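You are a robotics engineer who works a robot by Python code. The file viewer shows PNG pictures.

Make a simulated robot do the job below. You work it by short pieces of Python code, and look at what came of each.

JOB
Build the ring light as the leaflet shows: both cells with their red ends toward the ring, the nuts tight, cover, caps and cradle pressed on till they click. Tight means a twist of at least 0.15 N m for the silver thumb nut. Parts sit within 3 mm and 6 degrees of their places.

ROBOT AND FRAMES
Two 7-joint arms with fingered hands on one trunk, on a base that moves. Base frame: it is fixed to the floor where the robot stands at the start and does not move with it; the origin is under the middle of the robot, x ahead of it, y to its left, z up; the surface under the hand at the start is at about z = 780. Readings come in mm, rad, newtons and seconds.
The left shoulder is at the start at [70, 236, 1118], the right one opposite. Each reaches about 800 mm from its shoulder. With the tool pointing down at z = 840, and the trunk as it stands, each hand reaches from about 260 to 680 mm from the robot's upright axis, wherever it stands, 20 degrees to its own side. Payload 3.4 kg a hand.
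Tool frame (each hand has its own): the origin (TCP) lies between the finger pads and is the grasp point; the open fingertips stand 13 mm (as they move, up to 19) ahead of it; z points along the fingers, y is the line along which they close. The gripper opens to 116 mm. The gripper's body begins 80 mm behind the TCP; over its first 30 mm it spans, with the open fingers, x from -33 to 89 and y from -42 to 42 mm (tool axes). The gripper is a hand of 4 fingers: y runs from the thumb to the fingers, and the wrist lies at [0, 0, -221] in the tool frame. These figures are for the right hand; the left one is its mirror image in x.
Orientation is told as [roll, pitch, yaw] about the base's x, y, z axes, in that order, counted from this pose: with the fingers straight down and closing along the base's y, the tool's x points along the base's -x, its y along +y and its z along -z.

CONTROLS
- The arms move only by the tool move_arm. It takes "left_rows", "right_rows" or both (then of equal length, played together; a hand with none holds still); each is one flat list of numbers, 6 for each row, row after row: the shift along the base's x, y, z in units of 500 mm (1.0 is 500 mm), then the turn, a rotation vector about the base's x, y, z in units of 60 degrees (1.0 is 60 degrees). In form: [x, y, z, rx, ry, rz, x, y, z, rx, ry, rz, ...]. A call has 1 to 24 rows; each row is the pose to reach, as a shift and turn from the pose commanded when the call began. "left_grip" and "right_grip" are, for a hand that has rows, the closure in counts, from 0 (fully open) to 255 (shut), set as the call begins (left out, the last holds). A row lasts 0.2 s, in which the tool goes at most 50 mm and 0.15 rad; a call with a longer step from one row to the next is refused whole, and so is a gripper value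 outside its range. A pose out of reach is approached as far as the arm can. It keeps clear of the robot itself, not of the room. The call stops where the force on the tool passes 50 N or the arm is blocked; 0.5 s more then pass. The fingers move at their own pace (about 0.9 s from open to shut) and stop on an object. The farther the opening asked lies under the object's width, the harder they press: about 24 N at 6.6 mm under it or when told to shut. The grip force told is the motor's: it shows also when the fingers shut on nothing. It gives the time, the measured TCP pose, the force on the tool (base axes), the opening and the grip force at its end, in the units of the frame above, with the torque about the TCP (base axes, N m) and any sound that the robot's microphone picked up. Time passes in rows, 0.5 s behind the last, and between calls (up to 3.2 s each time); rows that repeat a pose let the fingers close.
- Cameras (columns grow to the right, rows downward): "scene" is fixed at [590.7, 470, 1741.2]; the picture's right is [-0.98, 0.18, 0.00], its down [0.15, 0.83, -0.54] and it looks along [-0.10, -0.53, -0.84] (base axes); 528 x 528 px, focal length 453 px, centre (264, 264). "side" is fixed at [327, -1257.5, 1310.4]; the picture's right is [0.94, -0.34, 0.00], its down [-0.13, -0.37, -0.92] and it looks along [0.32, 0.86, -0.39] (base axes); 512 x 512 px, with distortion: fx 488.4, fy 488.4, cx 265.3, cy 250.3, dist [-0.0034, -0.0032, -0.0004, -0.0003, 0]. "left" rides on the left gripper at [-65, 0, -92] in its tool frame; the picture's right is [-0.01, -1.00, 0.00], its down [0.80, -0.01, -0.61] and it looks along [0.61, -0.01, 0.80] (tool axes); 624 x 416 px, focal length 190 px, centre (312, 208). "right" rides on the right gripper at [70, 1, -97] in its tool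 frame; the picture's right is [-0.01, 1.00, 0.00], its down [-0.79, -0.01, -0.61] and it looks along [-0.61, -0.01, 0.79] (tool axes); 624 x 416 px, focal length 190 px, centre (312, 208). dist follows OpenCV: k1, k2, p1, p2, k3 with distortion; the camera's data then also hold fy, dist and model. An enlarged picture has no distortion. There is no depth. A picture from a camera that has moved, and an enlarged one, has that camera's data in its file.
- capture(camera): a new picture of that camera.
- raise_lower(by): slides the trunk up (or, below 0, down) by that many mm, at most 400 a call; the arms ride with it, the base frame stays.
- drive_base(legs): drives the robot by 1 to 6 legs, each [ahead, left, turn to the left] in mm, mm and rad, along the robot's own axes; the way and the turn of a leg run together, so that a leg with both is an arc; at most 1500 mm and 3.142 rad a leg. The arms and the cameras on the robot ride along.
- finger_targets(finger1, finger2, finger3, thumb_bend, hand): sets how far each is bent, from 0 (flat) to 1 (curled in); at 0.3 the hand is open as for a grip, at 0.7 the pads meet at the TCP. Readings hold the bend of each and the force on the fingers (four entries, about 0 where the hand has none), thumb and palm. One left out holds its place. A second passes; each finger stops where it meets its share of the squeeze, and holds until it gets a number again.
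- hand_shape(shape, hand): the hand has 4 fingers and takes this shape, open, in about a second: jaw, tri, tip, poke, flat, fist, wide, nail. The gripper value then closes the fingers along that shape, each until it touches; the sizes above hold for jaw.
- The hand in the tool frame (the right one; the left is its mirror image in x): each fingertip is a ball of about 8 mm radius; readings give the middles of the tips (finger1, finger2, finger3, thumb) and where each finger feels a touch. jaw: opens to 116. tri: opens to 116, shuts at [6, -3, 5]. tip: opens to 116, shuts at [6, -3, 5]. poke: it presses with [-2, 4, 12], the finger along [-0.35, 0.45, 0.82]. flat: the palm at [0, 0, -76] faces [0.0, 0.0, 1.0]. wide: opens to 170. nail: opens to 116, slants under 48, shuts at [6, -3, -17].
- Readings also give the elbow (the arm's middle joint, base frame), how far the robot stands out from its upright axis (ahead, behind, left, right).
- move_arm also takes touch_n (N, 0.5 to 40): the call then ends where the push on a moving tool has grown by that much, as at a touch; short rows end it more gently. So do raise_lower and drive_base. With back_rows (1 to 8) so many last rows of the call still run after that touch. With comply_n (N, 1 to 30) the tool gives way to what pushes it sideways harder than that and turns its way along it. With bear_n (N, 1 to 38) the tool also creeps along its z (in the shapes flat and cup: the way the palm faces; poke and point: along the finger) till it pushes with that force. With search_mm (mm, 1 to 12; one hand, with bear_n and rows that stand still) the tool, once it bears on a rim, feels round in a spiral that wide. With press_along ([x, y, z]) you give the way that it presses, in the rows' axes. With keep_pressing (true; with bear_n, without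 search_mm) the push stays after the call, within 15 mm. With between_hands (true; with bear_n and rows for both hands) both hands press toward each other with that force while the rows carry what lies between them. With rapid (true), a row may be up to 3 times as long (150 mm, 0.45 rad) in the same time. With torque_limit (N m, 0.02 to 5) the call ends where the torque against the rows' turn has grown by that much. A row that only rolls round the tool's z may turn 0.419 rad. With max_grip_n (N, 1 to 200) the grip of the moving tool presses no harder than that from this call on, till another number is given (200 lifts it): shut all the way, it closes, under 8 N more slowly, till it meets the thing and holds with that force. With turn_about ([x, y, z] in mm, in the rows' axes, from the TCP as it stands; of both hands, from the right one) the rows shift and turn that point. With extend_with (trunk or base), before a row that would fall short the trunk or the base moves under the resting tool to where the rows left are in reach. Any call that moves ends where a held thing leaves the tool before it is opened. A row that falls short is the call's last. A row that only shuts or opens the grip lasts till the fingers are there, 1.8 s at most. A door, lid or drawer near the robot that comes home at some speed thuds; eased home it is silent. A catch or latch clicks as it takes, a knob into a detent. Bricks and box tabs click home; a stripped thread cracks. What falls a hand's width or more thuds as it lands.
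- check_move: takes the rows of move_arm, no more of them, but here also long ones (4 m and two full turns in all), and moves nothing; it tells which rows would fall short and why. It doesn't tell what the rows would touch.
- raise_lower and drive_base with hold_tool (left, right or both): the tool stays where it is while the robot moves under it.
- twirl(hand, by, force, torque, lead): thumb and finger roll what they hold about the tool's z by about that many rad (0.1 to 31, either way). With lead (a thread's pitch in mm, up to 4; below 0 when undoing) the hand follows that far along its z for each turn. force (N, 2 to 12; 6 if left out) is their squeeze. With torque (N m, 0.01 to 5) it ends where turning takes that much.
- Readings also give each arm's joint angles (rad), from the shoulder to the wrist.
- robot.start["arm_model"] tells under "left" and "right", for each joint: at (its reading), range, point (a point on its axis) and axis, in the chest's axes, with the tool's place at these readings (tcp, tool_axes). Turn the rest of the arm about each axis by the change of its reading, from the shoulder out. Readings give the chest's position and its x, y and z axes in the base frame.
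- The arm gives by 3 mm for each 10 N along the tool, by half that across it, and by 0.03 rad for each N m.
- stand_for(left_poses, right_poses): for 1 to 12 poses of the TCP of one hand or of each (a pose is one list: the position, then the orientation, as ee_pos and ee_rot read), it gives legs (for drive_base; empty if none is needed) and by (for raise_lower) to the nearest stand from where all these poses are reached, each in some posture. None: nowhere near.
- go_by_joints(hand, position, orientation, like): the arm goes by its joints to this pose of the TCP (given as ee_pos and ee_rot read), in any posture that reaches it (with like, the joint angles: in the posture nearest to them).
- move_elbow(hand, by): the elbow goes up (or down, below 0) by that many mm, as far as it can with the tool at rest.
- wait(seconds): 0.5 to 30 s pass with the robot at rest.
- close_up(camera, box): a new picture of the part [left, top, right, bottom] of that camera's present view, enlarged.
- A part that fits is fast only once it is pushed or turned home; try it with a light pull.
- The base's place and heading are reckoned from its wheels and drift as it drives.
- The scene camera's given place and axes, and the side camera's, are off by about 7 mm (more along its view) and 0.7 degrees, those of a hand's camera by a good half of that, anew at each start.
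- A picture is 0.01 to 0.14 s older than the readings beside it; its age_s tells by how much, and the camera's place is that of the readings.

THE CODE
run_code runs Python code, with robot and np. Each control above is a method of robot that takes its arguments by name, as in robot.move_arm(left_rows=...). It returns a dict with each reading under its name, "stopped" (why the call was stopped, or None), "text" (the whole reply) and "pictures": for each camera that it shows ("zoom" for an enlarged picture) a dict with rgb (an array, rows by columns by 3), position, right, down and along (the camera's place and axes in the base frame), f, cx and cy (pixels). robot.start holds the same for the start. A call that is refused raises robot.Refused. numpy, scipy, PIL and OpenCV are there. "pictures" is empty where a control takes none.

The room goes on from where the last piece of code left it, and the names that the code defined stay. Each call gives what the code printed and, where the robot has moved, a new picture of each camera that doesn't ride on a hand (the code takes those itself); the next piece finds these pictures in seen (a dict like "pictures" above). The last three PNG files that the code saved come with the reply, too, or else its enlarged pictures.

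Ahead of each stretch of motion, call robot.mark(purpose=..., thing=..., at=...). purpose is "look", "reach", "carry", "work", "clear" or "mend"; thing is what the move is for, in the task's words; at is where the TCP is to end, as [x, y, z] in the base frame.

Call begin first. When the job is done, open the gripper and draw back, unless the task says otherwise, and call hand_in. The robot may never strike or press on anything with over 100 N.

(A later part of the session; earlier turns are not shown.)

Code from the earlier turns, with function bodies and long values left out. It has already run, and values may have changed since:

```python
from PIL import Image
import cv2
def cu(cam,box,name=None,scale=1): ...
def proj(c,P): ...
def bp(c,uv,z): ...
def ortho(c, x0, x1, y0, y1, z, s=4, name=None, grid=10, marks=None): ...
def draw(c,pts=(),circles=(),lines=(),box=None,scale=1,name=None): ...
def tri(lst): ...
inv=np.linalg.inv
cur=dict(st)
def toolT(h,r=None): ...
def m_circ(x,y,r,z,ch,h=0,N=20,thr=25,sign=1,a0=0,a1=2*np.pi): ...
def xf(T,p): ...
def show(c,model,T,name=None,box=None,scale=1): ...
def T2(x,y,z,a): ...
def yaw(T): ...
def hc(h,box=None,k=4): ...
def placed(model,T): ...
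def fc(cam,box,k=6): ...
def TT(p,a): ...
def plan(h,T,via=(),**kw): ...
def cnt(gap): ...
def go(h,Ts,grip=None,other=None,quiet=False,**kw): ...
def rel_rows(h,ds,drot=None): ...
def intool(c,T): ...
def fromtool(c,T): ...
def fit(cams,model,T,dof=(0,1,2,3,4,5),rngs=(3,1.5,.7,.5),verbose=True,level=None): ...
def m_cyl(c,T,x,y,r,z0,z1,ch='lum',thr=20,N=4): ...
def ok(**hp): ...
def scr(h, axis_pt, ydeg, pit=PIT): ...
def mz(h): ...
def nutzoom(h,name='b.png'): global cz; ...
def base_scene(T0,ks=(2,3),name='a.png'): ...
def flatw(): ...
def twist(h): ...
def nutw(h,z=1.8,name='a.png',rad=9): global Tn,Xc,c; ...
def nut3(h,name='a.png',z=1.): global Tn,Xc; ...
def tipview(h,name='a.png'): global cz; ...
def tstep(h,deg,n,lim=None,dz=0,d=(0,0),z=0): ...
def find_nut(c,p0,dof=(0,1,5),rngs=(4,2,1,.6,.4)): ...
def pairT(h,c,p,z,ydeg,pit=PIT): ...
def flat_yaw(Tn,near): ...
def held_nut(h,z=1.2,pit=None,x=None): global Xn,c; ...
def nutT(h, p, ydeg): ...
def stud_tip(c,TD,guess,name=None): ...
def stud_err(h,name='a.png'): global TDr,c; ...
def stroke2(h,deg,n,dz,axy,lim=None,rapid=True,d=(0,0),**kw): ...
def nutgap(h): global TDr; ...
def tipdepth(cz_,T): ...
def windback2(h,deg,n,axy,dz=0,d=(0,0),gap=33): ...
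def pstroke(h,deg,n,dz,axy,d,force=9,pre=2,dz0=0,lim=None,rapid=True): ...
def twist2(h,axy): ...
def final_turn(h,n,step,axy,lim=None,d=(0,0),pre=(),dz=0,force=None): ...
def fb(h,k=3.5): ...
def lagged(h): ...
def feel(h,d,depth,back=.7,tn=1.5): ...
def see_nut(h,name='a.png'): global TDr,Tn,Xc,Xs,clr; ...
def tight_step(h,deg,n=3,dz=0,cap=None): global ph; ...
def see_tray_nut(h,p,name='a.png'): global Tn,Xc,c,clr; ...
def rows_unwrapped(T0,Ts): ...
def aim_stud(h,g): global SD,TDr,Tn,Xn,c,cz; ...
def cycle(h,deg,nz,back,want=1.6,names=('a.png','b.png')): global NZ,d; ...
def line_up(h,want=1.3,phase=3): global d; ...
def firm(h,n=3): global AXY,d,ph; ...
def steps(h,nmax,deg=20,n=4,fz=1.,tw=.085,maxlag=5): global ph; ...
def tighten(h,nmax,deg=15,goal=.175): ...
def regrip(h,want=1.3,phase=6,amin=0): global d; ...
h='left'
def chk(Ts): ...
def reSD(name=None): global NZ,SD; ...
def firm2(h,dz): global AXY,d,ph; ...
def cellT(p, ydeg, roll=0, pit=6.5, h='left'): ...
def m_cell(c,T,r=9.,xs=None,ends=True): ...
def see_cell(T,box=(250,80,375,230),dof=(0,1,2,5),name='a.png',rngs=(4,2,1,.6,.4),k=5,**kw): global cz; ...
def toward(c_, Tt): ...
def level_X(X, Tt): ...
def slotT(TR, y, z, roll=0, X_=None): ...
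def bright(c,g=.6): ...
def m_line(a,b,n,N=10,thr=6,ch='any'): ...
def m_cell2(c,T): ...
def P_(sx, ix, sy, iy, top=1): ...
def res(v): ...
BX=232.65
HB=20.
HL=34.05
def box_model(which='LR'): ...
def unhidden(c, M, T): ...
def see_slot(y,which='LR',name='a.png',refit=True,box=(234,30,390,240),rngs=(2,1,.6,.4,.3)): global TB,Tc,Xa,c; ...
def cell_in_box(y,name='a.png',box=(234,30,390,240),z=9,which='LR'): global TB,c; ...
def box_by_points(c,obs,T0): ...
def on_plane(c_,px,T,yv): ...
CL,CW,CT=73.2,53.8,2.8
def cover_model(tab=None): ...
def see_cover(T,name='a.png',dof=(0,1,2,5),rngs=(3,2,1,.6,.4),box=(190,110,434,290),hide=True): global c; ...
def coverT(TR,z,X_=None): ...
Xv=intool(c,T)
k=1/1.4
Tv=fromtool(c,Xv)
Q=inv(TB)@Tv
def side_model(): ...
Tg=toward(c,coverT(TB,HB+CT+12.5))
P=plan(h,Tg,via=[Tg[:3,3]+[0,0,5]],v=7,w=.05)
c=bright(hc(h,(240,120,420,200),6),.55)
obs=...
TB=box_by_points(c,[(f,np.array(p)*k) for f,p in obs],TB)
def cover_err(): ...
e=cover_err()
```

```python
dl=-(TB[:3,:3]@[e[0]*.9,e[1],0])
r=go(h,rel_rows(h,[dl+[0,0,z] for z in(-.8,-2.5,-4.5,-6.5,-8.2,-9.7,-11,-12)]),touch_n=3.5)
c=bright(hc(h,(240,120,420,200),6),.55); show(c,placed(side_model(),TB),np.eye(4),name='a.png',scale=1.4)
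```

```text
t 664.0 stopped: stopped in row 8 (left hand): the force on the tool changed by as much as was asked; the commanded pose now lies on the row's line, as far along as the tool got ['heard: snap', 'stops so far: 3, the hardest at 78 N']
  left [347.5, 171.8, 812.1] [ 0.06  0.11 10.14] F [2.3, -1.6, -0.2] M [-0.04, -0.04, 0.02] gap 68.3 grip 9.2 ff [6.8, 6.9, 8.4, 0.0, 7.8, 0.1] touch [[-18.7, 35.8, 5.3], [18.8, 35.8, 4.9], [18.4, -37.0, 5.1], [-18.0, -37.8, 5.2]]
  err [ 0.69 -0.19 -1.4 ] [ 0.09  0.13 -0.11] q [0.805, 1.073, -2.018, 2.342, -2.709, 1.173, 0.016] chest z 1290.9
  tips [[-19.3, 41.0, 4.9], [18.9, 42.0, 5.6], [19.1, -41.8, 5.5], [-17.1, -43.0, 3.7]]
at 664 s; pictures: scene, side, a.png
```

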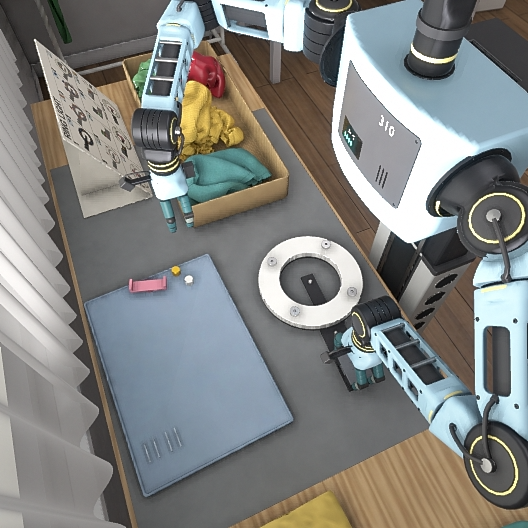

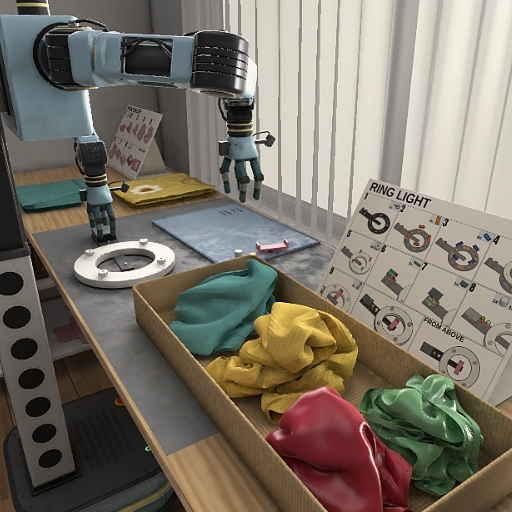

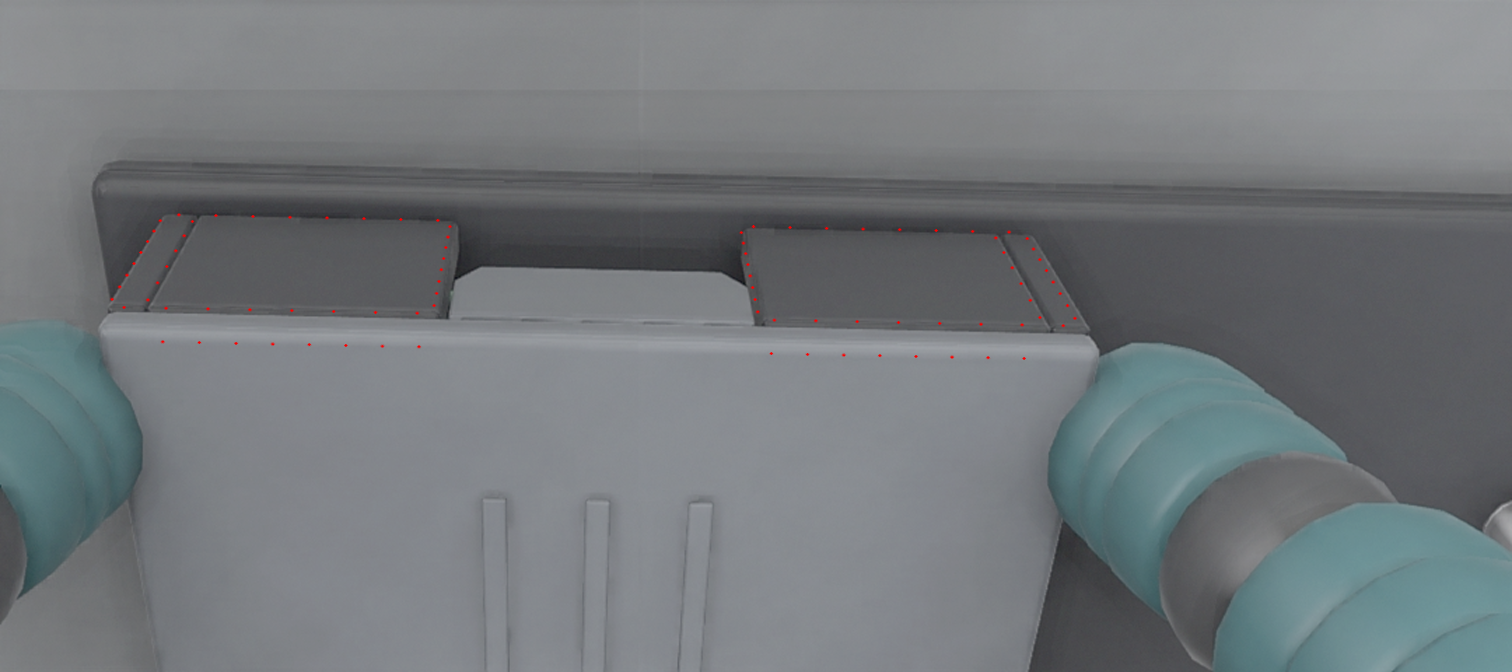

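```python
robot.mark(purpose='work',thing='cover',at=[348,172,810])
r=go(h,rel_rows(h,[[.3,-.2,z] for z in(-1,-2,-3,-3.7)]),touch_n=11)
c=bright(hc(h,(240,120,420,200),6),.55); draw(c,name='a.png',scale=1.4)
```

```text
t 665.1 stopped: None ['stops so far: 3, the hardest at 78 N']
  left [348.2, 172.4, 812.0] [ 0.11  0.06 10.08] F [1.9, 0.8, 6.8] M [-0.04, 0.01, -0.03] gap 68.2 grip 8.2 ff [6.9, 7.0, 7.7, 0.0, 6.3, 0.0] touch [[-19.3, 35.6, 4.7], [19.5, 36.3, 5.5], [18.5, -36.5, 5.3], [-18.2, -36.9, 5.0]]
  err [-0.4 -0.8 -3.6] [-0.07  0.05  0.06] q [0.803, 1.068, -2.016, 2.335, -2.707, 1.175, 0.017] chest z 1291.1
  tips [[-19.3, 41.0, 4.9], [18.9, 42.0, 5.6], [19.1, -41.8, 5.5], [-17.1, -43.0, 3.7]]
at 665 s; pictures: scene, side, a.png
```

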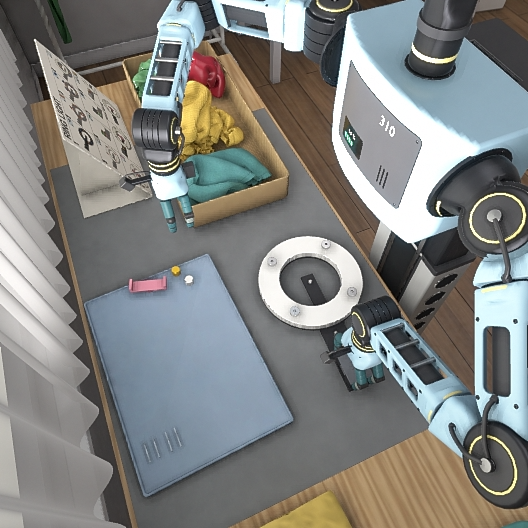

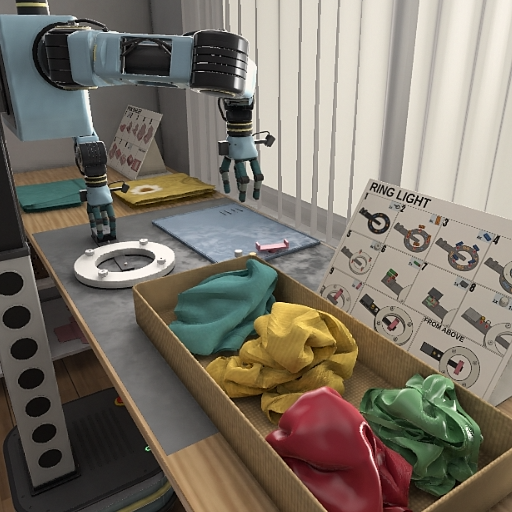

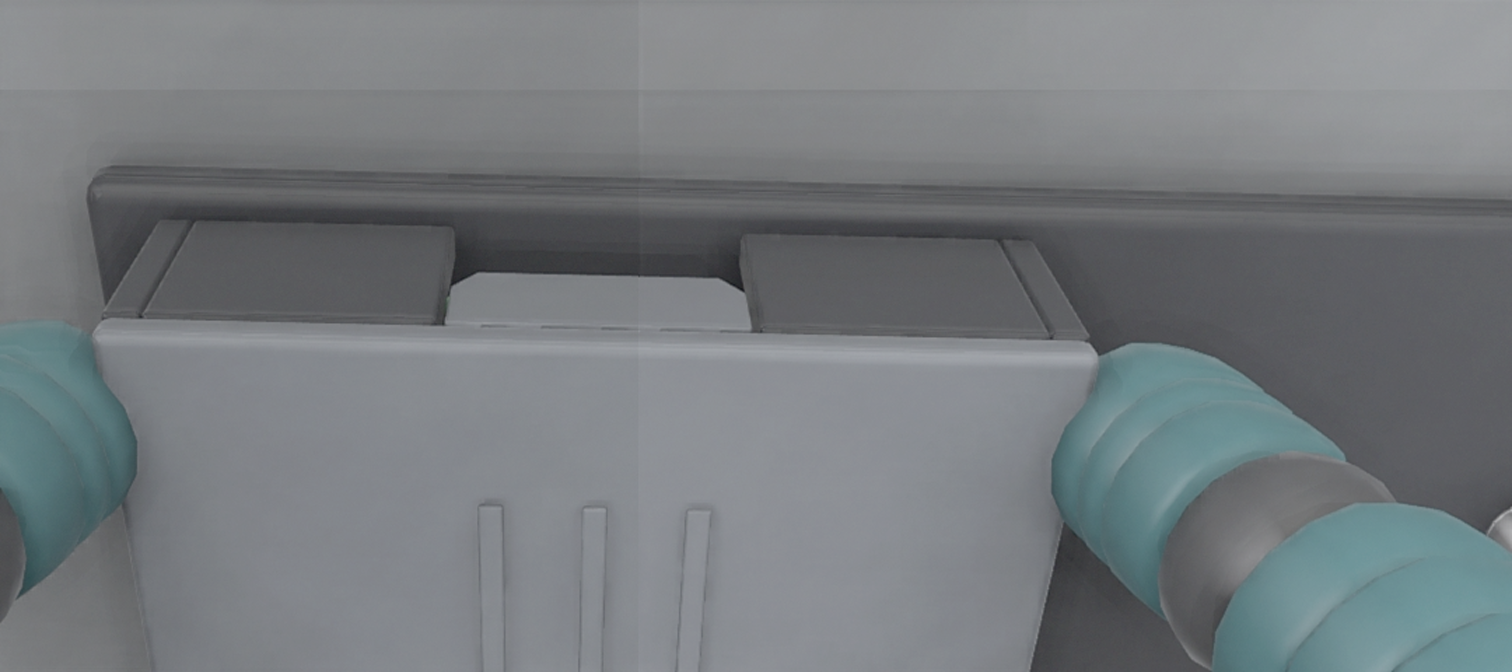

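```python
r=go(h,rel_rows(h,[[0,0,z] for z in(2,4,6,7.2,7.2,7.2)])); print(r.get('left_mean force'))
c=bright(hc(h,(240,120,420,200),6),.55); draw(c,name='a.png',scale=1.4)
cu('side',(80,215,130,255),'b.png',1.6)
```

```text
t 666.4 stopped: None ['stops so far: 3, the hardest at 78 N']
  left [349.5, 171.3, 817.8] [ 0.23  0.17 10.08] F [0.0, -2.8, -4.7] M [0.02, -0.01, 0.02] gap 68.4 grip 8.6 ff [5.9, 6.1, 8.1, 0.1, 6.7, 0.1] touch [[-18.9, 35.8, 5.1], [18.0, 36.0, 4.4], [19.0, -36.7, 4.9], [-17.5, -37.6, 5.4]]
  err [-1.3  1.1  1.4] [-0.09 -0.13  0.  ] q [0.81, 1.08, -2.012, 2.356, -2.702, 1.185, 0.012] chest z 1291.0
  tips [[-19.3, 41.0, 4.9], [18.7, 41.1, 4.5], [19.2, -42.8, 4.9], [-17.6, -42.5, 4.5]]
[0.87, -2.07, -4.29]
at 666 s; pictures: scene, side, a.png, b.png
```

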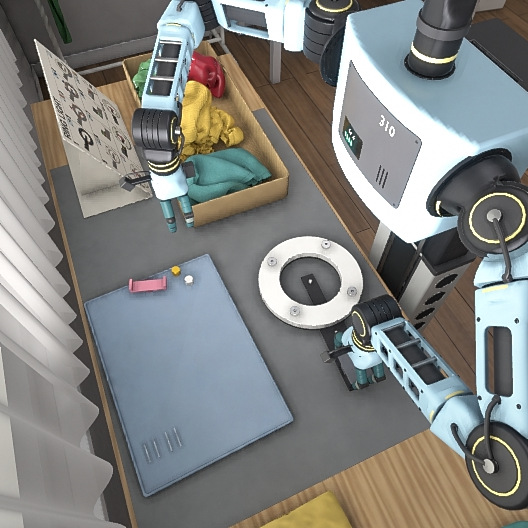

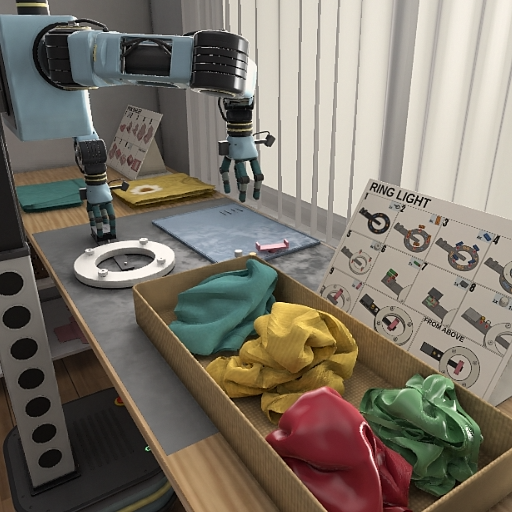

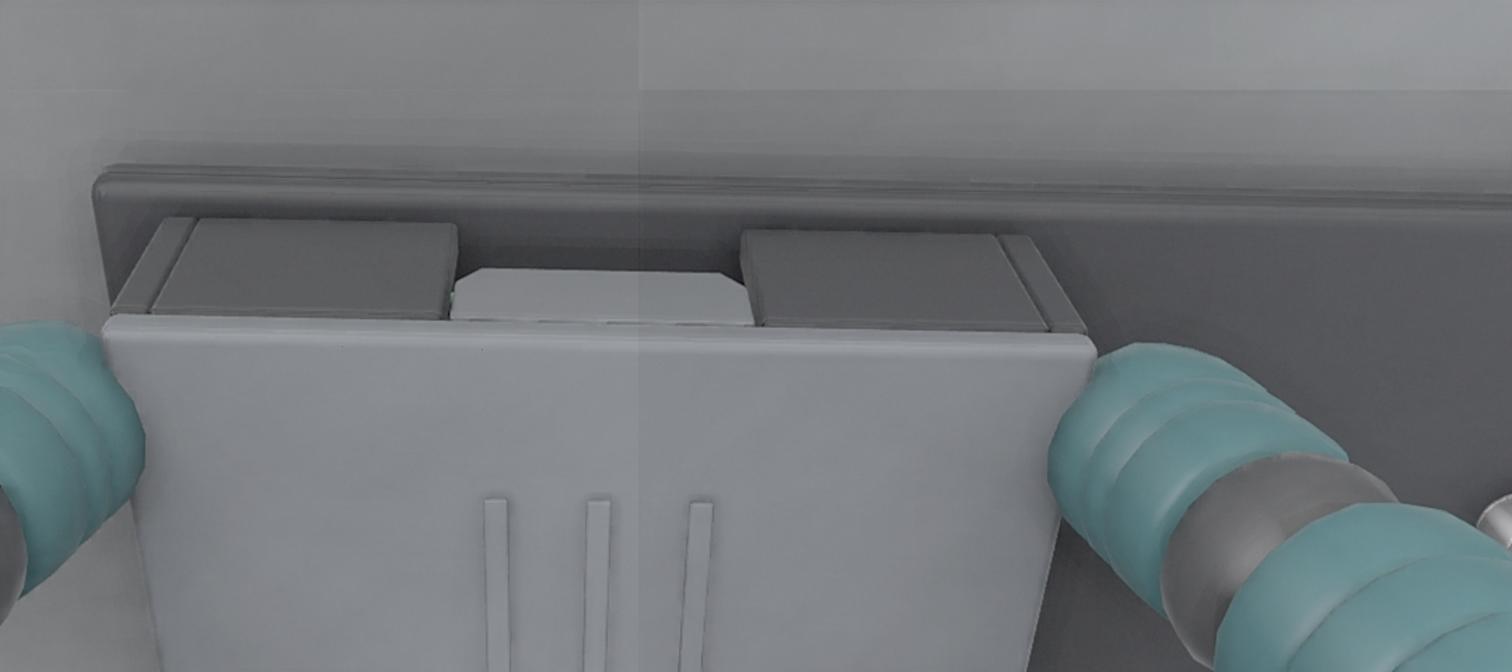

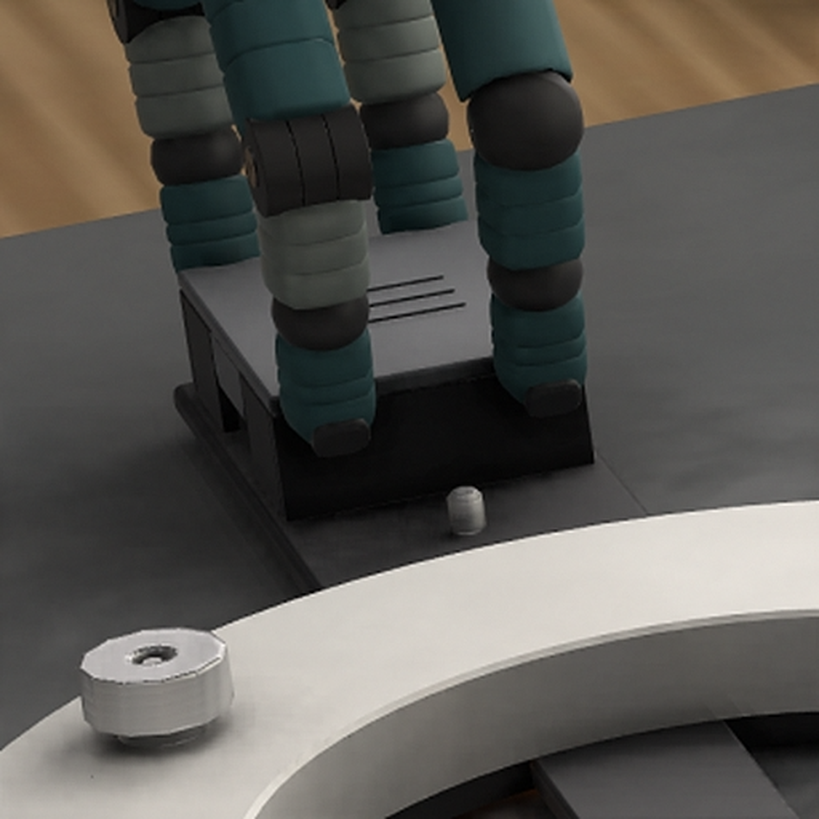

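```python
cs=fc('scene',(120,245,210,305),6); ortho(cs,640,830,-175,-80,805.5,s=5,name='a.png')
cd=fc('side',(225,230,295,270),6); Image.fromarray(cd['rgb'].astype(np.uint8)).resize((1100,int(1100*cd['rgb'].shape[0]/cd['rgb'].shape[1])),Image.LANCZOS).save('b.png')
Image.fromarray(cs['rgb'].astype(np.uint8)).resize((1100,int(1100*cs['rgb'].shape[0]/cs['rgb'].shape[1])),Image.LANCZOS).save('c.png'); print(cs['rgb'].shape,cd['rgb'].shape)
```

```text
(528, 540, 3) (512, 512, 3)
at 666 s; pictures: a.png, b.png, c.png
```

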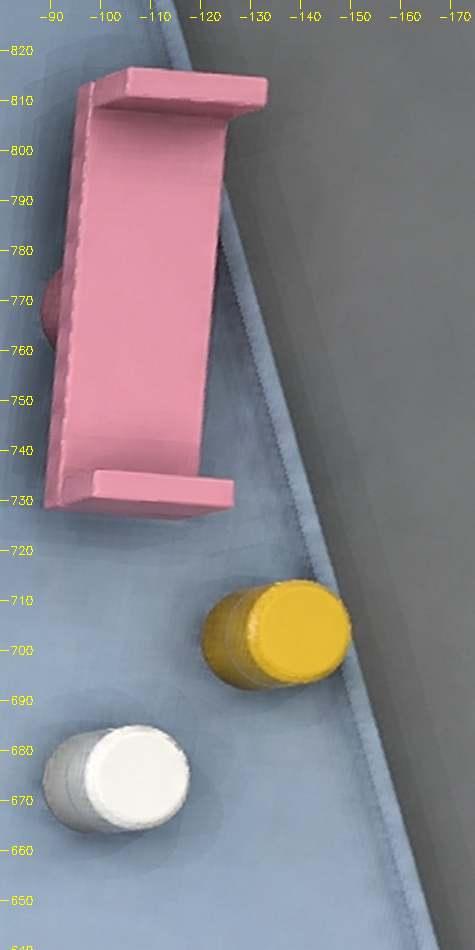

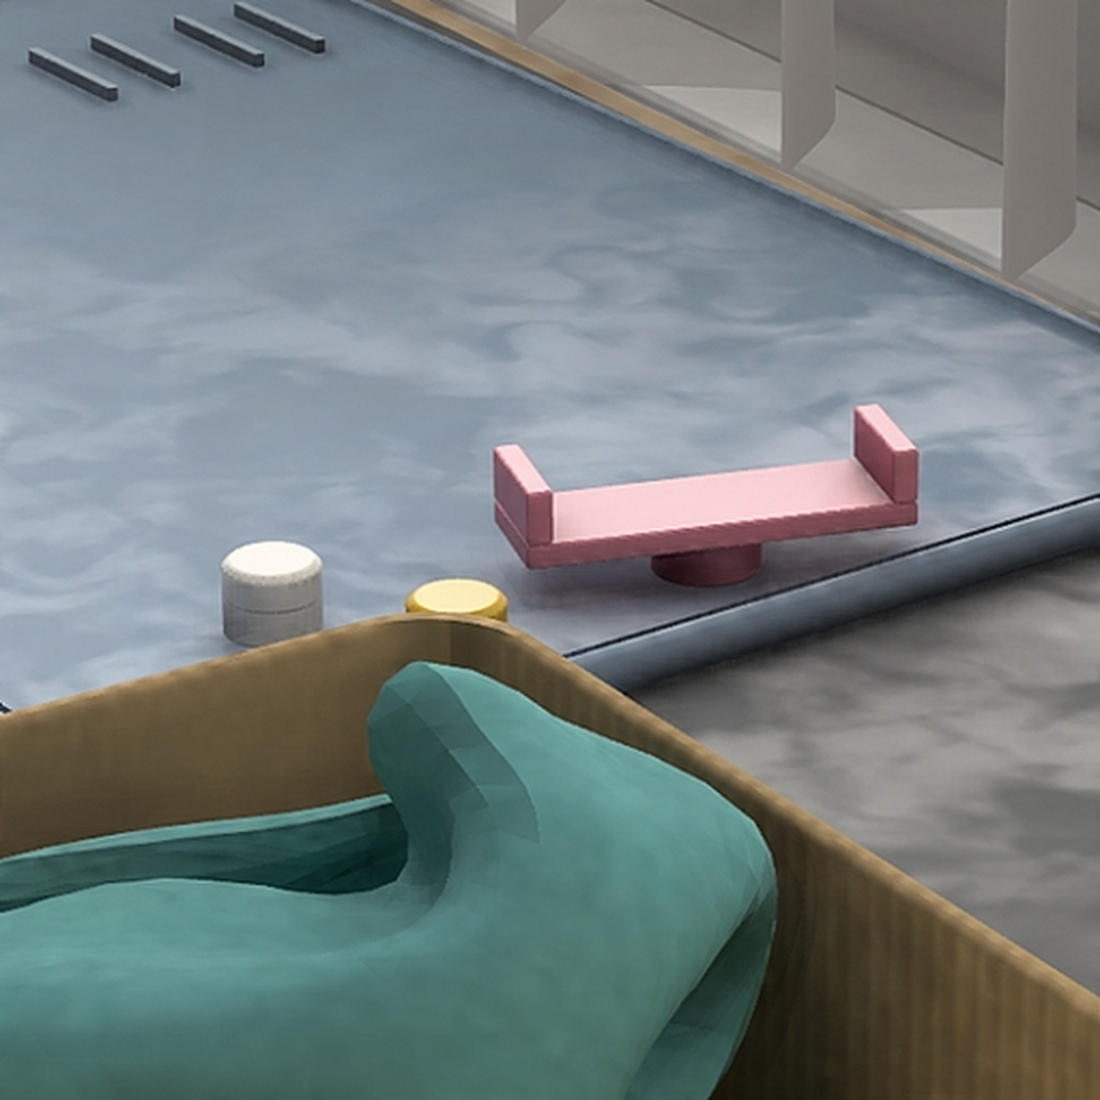

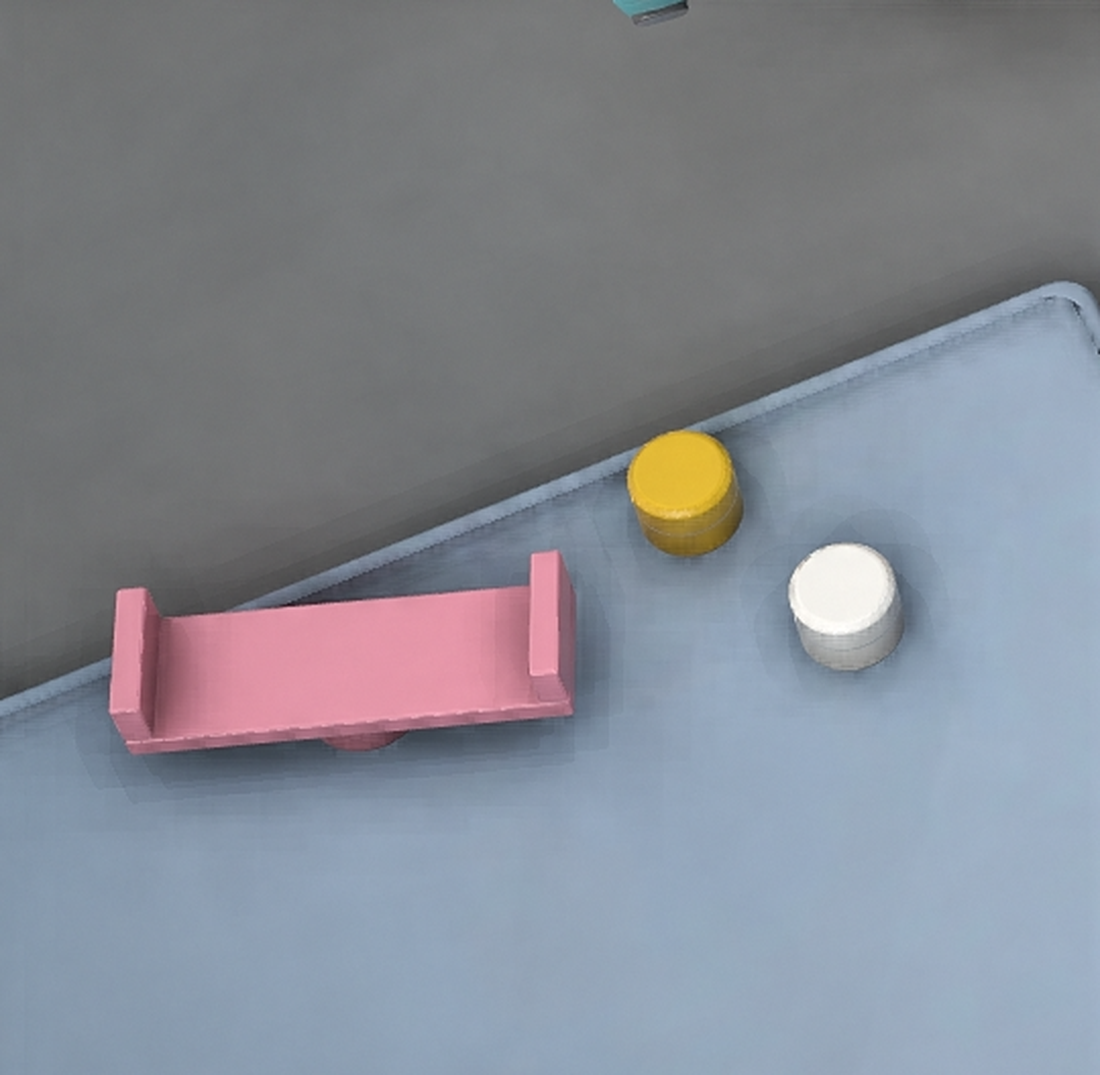

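```python
sa=540/1100; sb=512/1100
CW_,er=tri([(cs,np.array([842.5,587])*sa),(cd,np.array([271,561.5])*sb)]); print('white',CW_,er)
CY_,er=tri([(cs,np.array([681,472])*sa),(cd,np.array([457,597])*sb)]); print('yellow',CY_,er)
print('r',np.linalg.norm(bp(cs,np.array([789,592])*sa,CW_[2]-1)-bp(cs,np.array([896,582])*sa,CW_[2]-1))/2)
K=[]
for a,b in[((558,551),(530,493)),((557,672),(495,448)),((117,590),(918,448)),((112,711),(877,405))]:
    X_,er=tri([(cs,np.array(a)*sa),(cd,np.array(b)*sb)]); K.append(X_); print(X_,er)
K=np.array(K); u=(K[2]-K[0]+K[3]-K[1])/2; print(K.mean(0),np.linalg.norm(u),np.degrees(np.arctan2(u[1],u[0])),np.linalg.norm(K[0]-K[1]),np.linalg.norm(K[2]-K[3]))
TRING=TB.copy(); TRING[:2,3]=[387.5,-57.2]
pw=xf(TRING,np.array([144,0,14.])); py=xf(TRING,np.array([177,0,14.])); print(pw,py)
T0=toolT('right')
def chkr(Ts): return robot.check_move(right_rows=rows_unwrapped(T0,Ts))['text'].split('\n')[0][:200]
pickW=scr('right',[*CW_[:2],801],175,6.5); pickY=scr('right',[*CY_[:2],801],185,23)
print(chkr([pickW]),chkr([pickY]))
print('white',chkr([pickW,scr('right',[520,0,860],135,6.5),scr('right',pw+[0,0,50],99.6,6.5),scr('right',pw,99.6,6.5)]))
print('yellow A',chkr([pickY,scr('right',[520,0,860],230,23),scr('right',py+[0,0,50],279.6,23),scr('right',py,279.6,23)]))
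print('yellow B',chkr([pickY,scr('right',[520,0,860],140,32),scr('right',py+[0,0,50],99.6,32),scr('right',py,99.6,32)]))
```

```text
white [ 674.77 -110.04  802.06] [0.08, 0.08]
yellow [ 704.06 -142.54  802.47] [0.33, 0.33]
r 10.510296682314832
[ 727.77 -121.36  813.73] [0.21, 0.21]
[729.78 -94.25 813.3 ] [0.07, 0.07]
[ 812.49 -128.26  813.88] [0.03, 0.03]
[ 814.3  -101.41  813.41] [0.05, 0.05]
[ 771.08 -111.32  813.58] 84.91313760019071 -4.747130401858577 27.1890120129936 26.91291016818006
[363.32  84.76 795.84] [357.78 117.29 795.84]
every row is in reach every row is in reach
white every row is in reach
yellow A right hand would fall short: row 3, 4 (row 3: the arm would meet the robot's body; short by 62.0 mm and 0.279 rad; no clear posture reaches the last pose from here; it does with the base 0.0 mm ahead 
yellow B every row is in reach
at 666 s; pictures: scene, side
```

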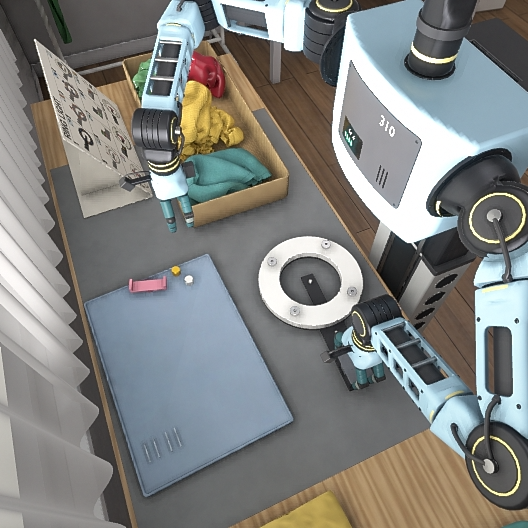

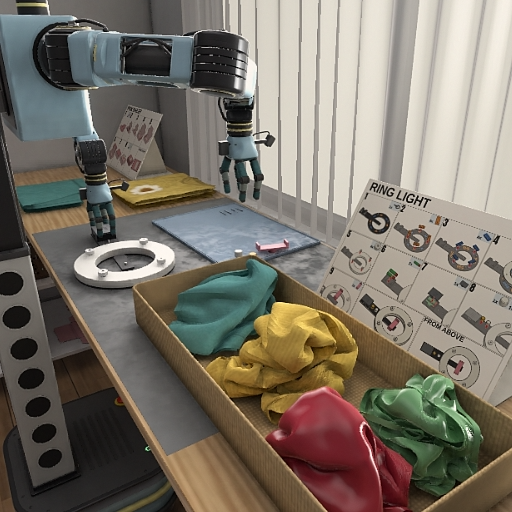

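```python
p=toolT('left')[:3,3]; robot.mark(purpose='clear',thing='cover',at=[450,370,900])
r=go('left',rel_rows('left',[[0,-.3,-2],[0,-.5,-3.8]]))
r=go('left',rel_rows('left',[[0,0,0],[0,0,2],[0,0,12],[2,2,26]]),grip=cnt(84))
h='right'
Tl=TT([450,370,900],np.radians(9.7)); pl=toolT('left')[:3,3]
Th=scr('right',[*CW_[:2],838],175,6.5); pr=toolT('right')[:3,3]
n=9
PL=plan('left',Tl,via=[pl+[25,35,45]],n=n); PR=plan('right',Th,via=[Th[:3,3]+[0,-8,45]],n=n); print(ok(left=PL,right=PR),np.abs(np.diff([T[:3,3] for T in PL],axis=0)).max())
robot.mark(purpose='reach',thing='white cap',at=[656,-108,805])
if not r['stopped']:
    r=go('right',PR,grip=cnt(34),other=('left',PL,None))
    c=hc(h,(208,60,416,220),4); draw(c,name='a.png')
```

```text
t 667.1 stopped: None ['stops so far: 3, the hardest at 78 N']
  left [347.7, 172.2, 812.4] [ 0.11  0.17 10.08] F [0.3, -2.3, -1.0] M [-0.05, 0.0, 0.03] gap 68.4 grip 8.6 ff [6.6, 6.4, 7.9, 0.1, 6.3, 0.1] touch [[-19.1, 35.7, 5.0], [18.7, 36.0, 4.7], [18.9, -37.2, 5.1], [-17.5, -37.2, 5.6]]
  err [ 1.8 -1.4  1.6] [ 0.11  0.02 -0.  ] q [0.801, 1.075, -2.014, 2.342, -2.709, 1.175, 0.016] chest z 1291.1
  tips [[-19.3, 41.0, 4.9], [20.0, 42.1, 5.3], [19.2, -42.8, 4.9], [-17.6, -42.5, 4.5]]
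t 669.1 stopped: None ['stops so far: 3, the hardest at 78 N']
  left [348.4, 173.2, 839.4] [0.11 0.17 9.97] F [0.0, -0.4, 0.4] M [-0.01, 0.02, 0.01] gap 84.7 grip 0.0 ff [0.0, 0.0, 0.0, 0.0, 0.0, 0.1] touch None
  err [ 1.3  1.  -1. ] [ 0.   -0.    0.11] q [0.836, 1.131, -1.995, 2.433, -2.67, 1.223, -0.009] chest z 1291.0
  tips [[-18.3, 49.6, 4.6], [18.6, 49.7, 4.7], [19.0, -50.3, 5.1], [-18.3, -50.7, 4.8]]
ok 30.741256849957153
t 672.1 stopped: None ['stops so far: 3, the hardest at 78 N']
  left [448.6, 368.3, 900.0] [ 0.06 -0.29  9.63] F [0.4, 0.4, 0.0] M [0.03, 0.03, 0.0] gap 84.7 grip 0.1 ff [0.0, 0.0, 0.0, 0.1, 0.0, 0.0] touch None
  right [656.1, -109.1, 842.8] [  0.11  -6.53 174.87] F [-0.2, 0.8, 0.0] M [0.0, -0.01, 0.0] gap 33.6 grip 0.0 ff [0.0, 0.0, 0.0, 0.0, 0.0, 0.0] touch None
  err [0.31 0.27 1.62] [ 0.11 -0.04  0.12] q [1.241, 0.637, -1.868, 1.618, -1.772, 1.129, -0.227] chest z 1291.8
  tips [[19.1, 25.6, 5.3], [-18.9, 24.7, 4.9], [-19.0, -25.1, 4.5], [18.5, -25.8, 4.6]]
at 672 s; pictures: scene, side, a.png
```

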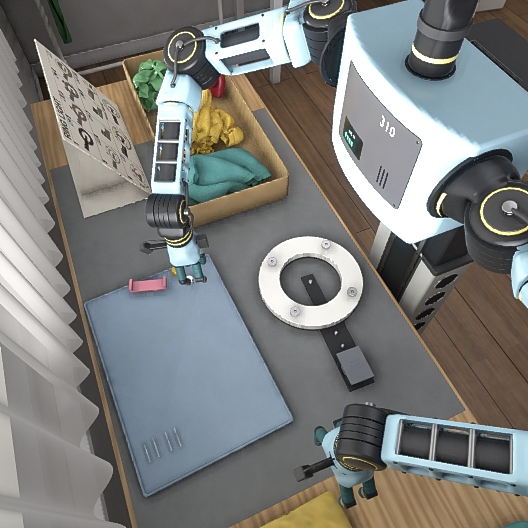

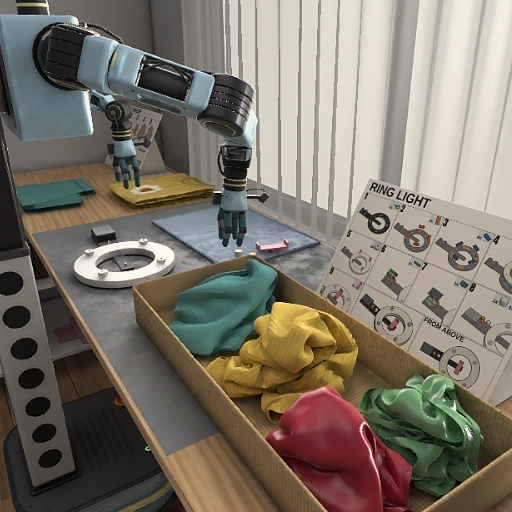

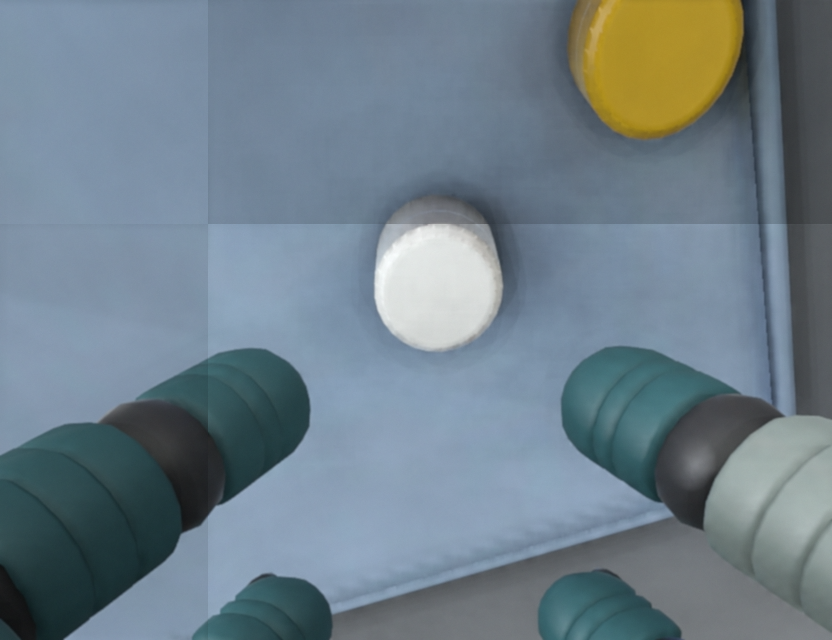

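```python
RC,HC=10.5,15.
def cap_model(c,T): return [m_circ(0,0,RC-.15,-.9,'any',h='far',N=48,thr=12),m_circ(0,0,RC-.1,-HC+.3,'any',h='near',N=48,thr=8)]+m_cyl(c,T,0,0,RC,-HC+1.5,-2,ch='any',thr=10,N=6)
def no_fingers(c,M,T):
    I=c['rgb'].astype(float); fm=((I[...,1]>I[...,0]*1.35)&(I[...,1]>I[...,2]*.93)); fm=cv2.dilate(cv2.erode(fm.astype(np.uint8),np.ones((3,3),np.uint8)),np.ones((19,19),np.uint8))>0; M2=[]
    for g_ in M:
        q=np.clip(proj(c,xf(T,g_['p'])).round().astype(int),0,[I.shape[1]-1,I.shape[0]-1]); k=~fm[q[:,1],q[:,0]]
        if k.any(): M2.append({**g_,**{n_:g_[n_][k] for n_ in('p','n','t') if n_ in g_}})
    return M2
def see_cap(T,box=(277,95,365,183),name='a.png',dof=(0,1,2),rngs=(4,2,1,.6,.4)):
    global c
    c=hc(h,box,6)
    for rg in rngs:
        M=no_fingers(c,cap_model(c,T),T); T,_=fit(c,M,T,dof=(0,1) if rg>1.5 else dof,rngs=(rg,),verbose=rg==rngs[-1])
    X=intool(c,T); print('  cap top in tool',X[:3,3],'axis',X[:3,2])
    if name: show(c,M,T,name,scale=1.6)
    return T,X
Tw,X=see_cap(T2(*CW_,0),box=(277,85,365,173))
```

```text
fit [ 673.19 -113.67  804.02] [0. 0. 0.] n 57 inl 51 med 0.32
  cap top in tool [24.3   0.43 36.56] axis [-0.11  0.   -0.99]
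at 672 s; pictures: a.png
```

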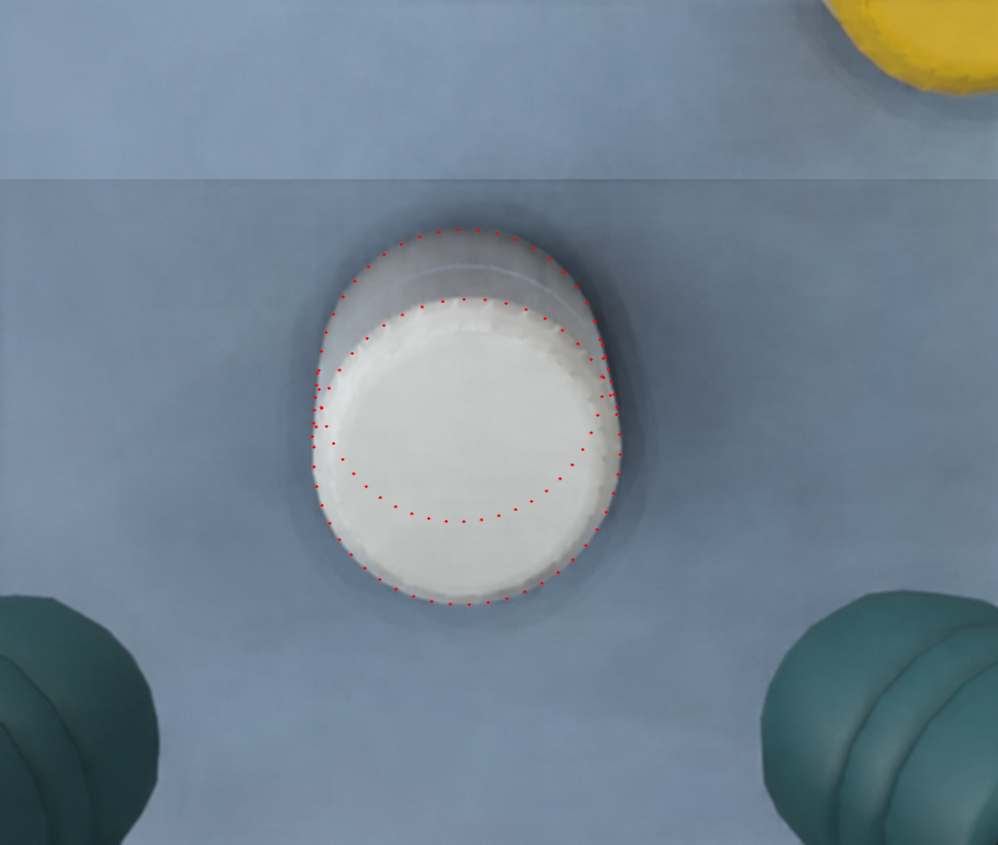

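```python
Tg=toward(c,scr(h,Tw[:3,3]+[0,0,-3+2.2],175,6.5))
P=plan(h,Tg,via=[Tg[:3,3]+[0,0,16]],v=12,w=.08,rwin=(0,.6))
r=go(h,P); Tw,X=see_cap(Tw,box=(272,110,372,205))
```

```text
t 673.3 stopped: None ['stops so far: 3, the hardest at 78 N']
  right [657.1, -109.5, 810.8] [  0.    -6.59 175.21] F [-0.1, 0.8, 0.5] M [-0.01, 0.03, 0.03] gap 33.6 grip 0.0 ff [0.0, 0.0, 0.0, 0.0, 0.0, 0.0] touch None
  err [ 0.61 -0.71 -1.4 ] [-0.03  0.09 -0.1 ] q [1.204, 0.592, -1.909, 1.522, -1.766, 1.059, -0.271] chest z 1290.0
  tips [[19.1, 25.6, 5.3], [-18.9, 24.7, 4.9], [-19.0, -25.1, 4.5], [18.5, -25.8, 4.6]]
  fit [ 673.63 -113.19  802.8 ] [0. 0. 0.] n 60 inl 49 med 0.46
  cap top in tool [19.18 -0.98  6.35] axis [-0.12 -0.   -0.99]
at 673 s; pictures: scene, side, a.png
```

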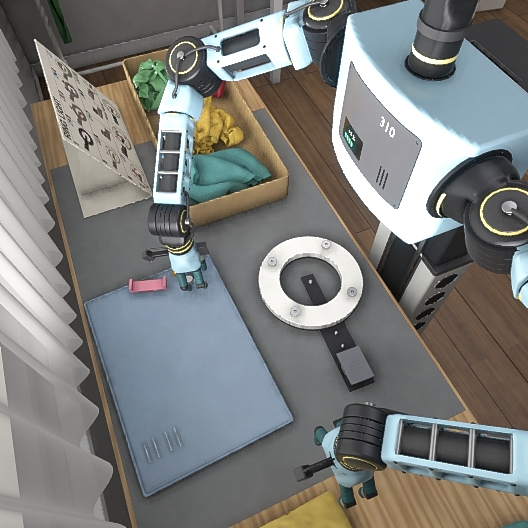

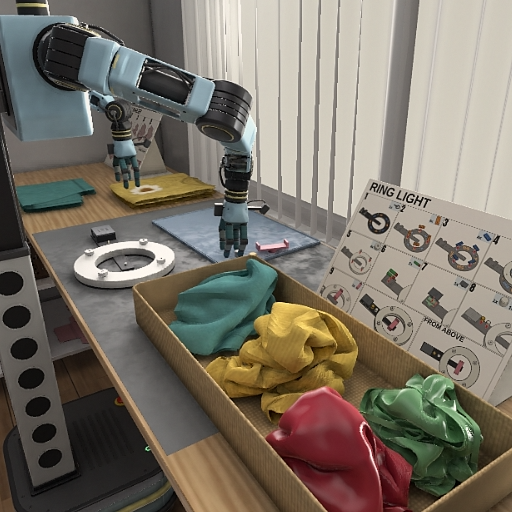

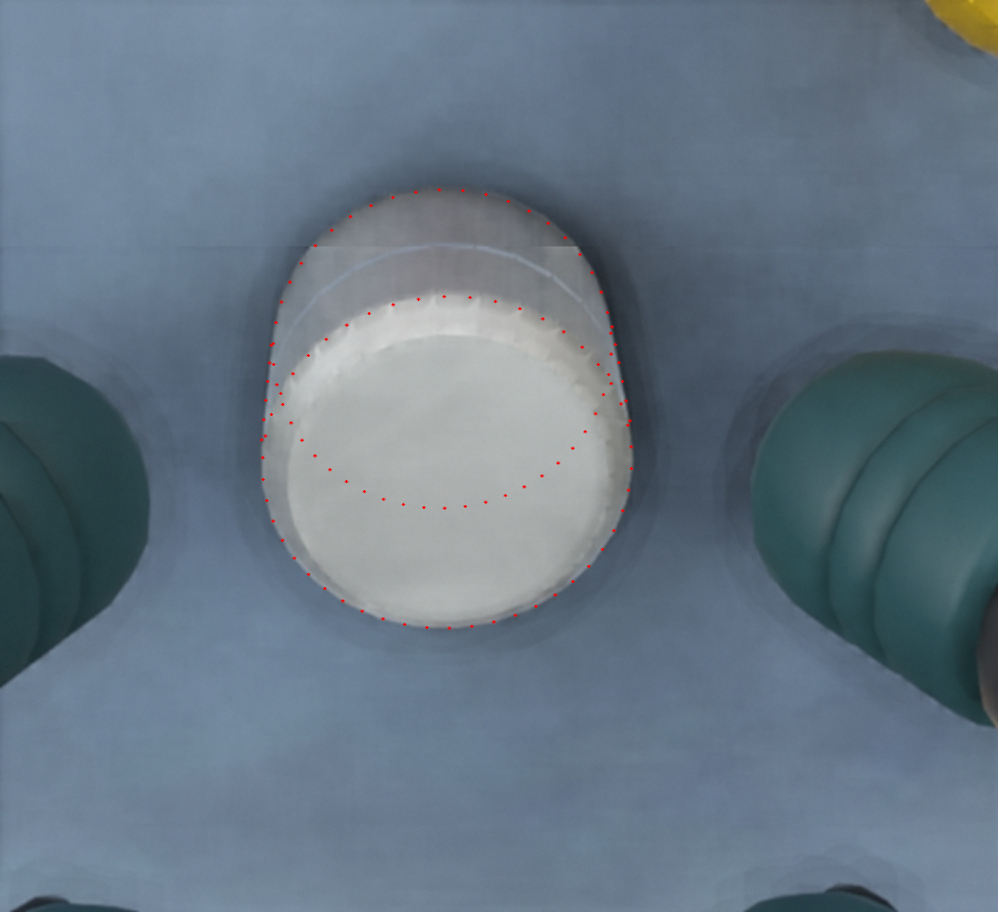

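```python
dl=toolT(h)[:3,:3]@(X[:3,3]-[19.1,-.8,1.6]); print(dl)
r=go(h,rel_rows(h,[dl*[1,1,.6],dl]),quiet=True); Tw,X=see_cap(Tw,box=(272,110,372,205),name=None); print(cur[h+'_contact_force'])
dl=toolT(h)[:3,:3]@(X[:3,3]-[19.1,-.8,1.6]); print(dl)
if abs(dl[2])<1.4 and abs(dl).max()<1.6 and cur[h+'_contact_force'][2]<3:
    r=go(h,rel_rows(h,[dl*.6]*3),grip=cnt(14),max_grip_n=8); Tw,X=see_cap(Tw,box=(272,110,372,205))
```

```text
[-0.45  0.22 -4.73]
  fit [ 674.49 -113.2   803.44] [0. 0. 0.] n 58 inl 46 med 0.45
  cap top in tool [18.49 -0.73  0.17] axis [-0.12 -0.   -0.99]
[-0.4, -0.1, 0.1]
[-0.44 -0.03  1.49]
at 674 s; pictures: scene, side, 4186_zoom.png, 4187_zoom.png
```

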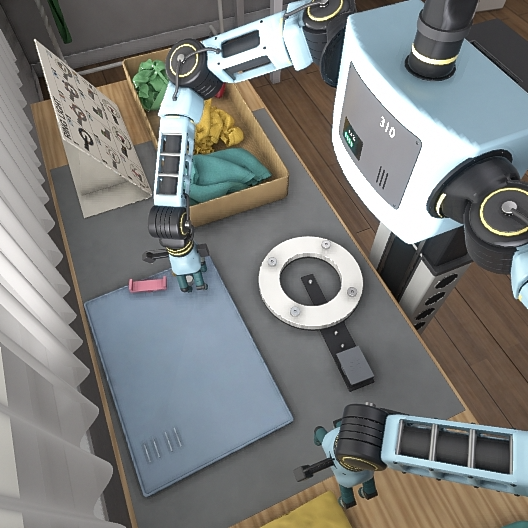

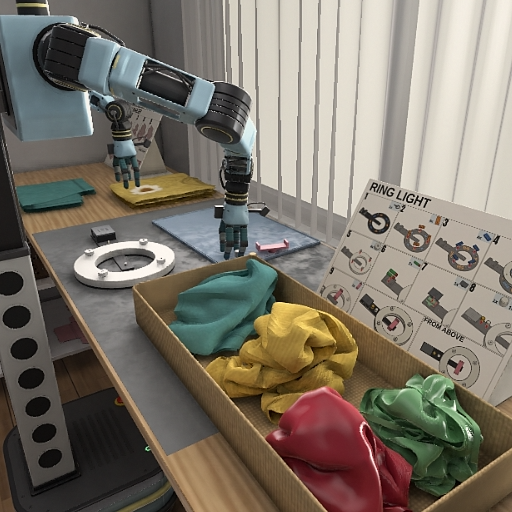

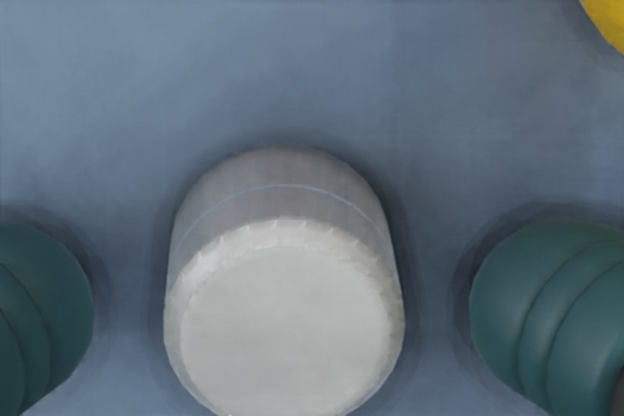

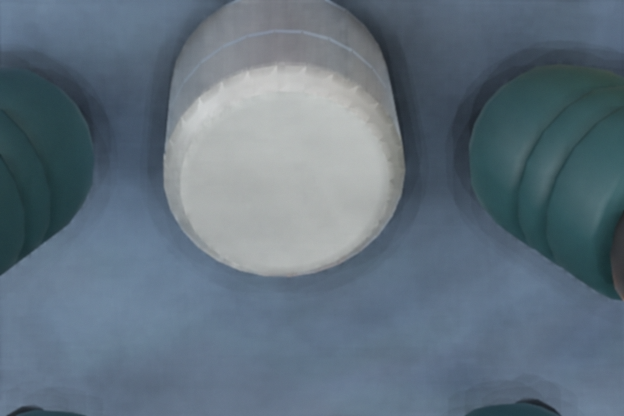

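```python
r=go(h,rel_rows(h,[dl*.65]*3),grip=cnt(14),max_grip_n=8); Tw,X=see_cap(Tw,box=(272,110,372,205))
```

```text
t 675.3 stopped: None ['stops so far: 3, the hardest at 78 N']
  right [658.2, -111.0, 806.6] [  0.06  -6.59 175.21] F [-0.3, 0.5, -0.5] M [-0.01, 0.02, -0.04] gap 16.7 grip 7.8 ff [6.9, 0.1, 0.1, 0.0, 6.9, 0.0] touch [[18.1, 11.5, 4.3], None, None, [19.1, -8.7, 4.2]]
  err [-0.89  0.48 -0.73] [0. 0. 0.] q [1.196, 0.583, -1.909, 1.504, -1.768, 1.052, -0.276] chest z 1290.0
  tips [[18.7, 17.2, 4.2], [-18.8, 8.3, 1.2], [-18.8, -6.0, 0.7], [19.0, -14.9, 4.2]]
  fit [ 673.61 -114.56  804.66] [0. 0. 0.] n 43 inl 29 med 0.53
  cap top in tool [18.58  0.37  0.23] axis [-0.12 -0.   -0.99]
at 675 s; pictures: scene, side, a.png
```

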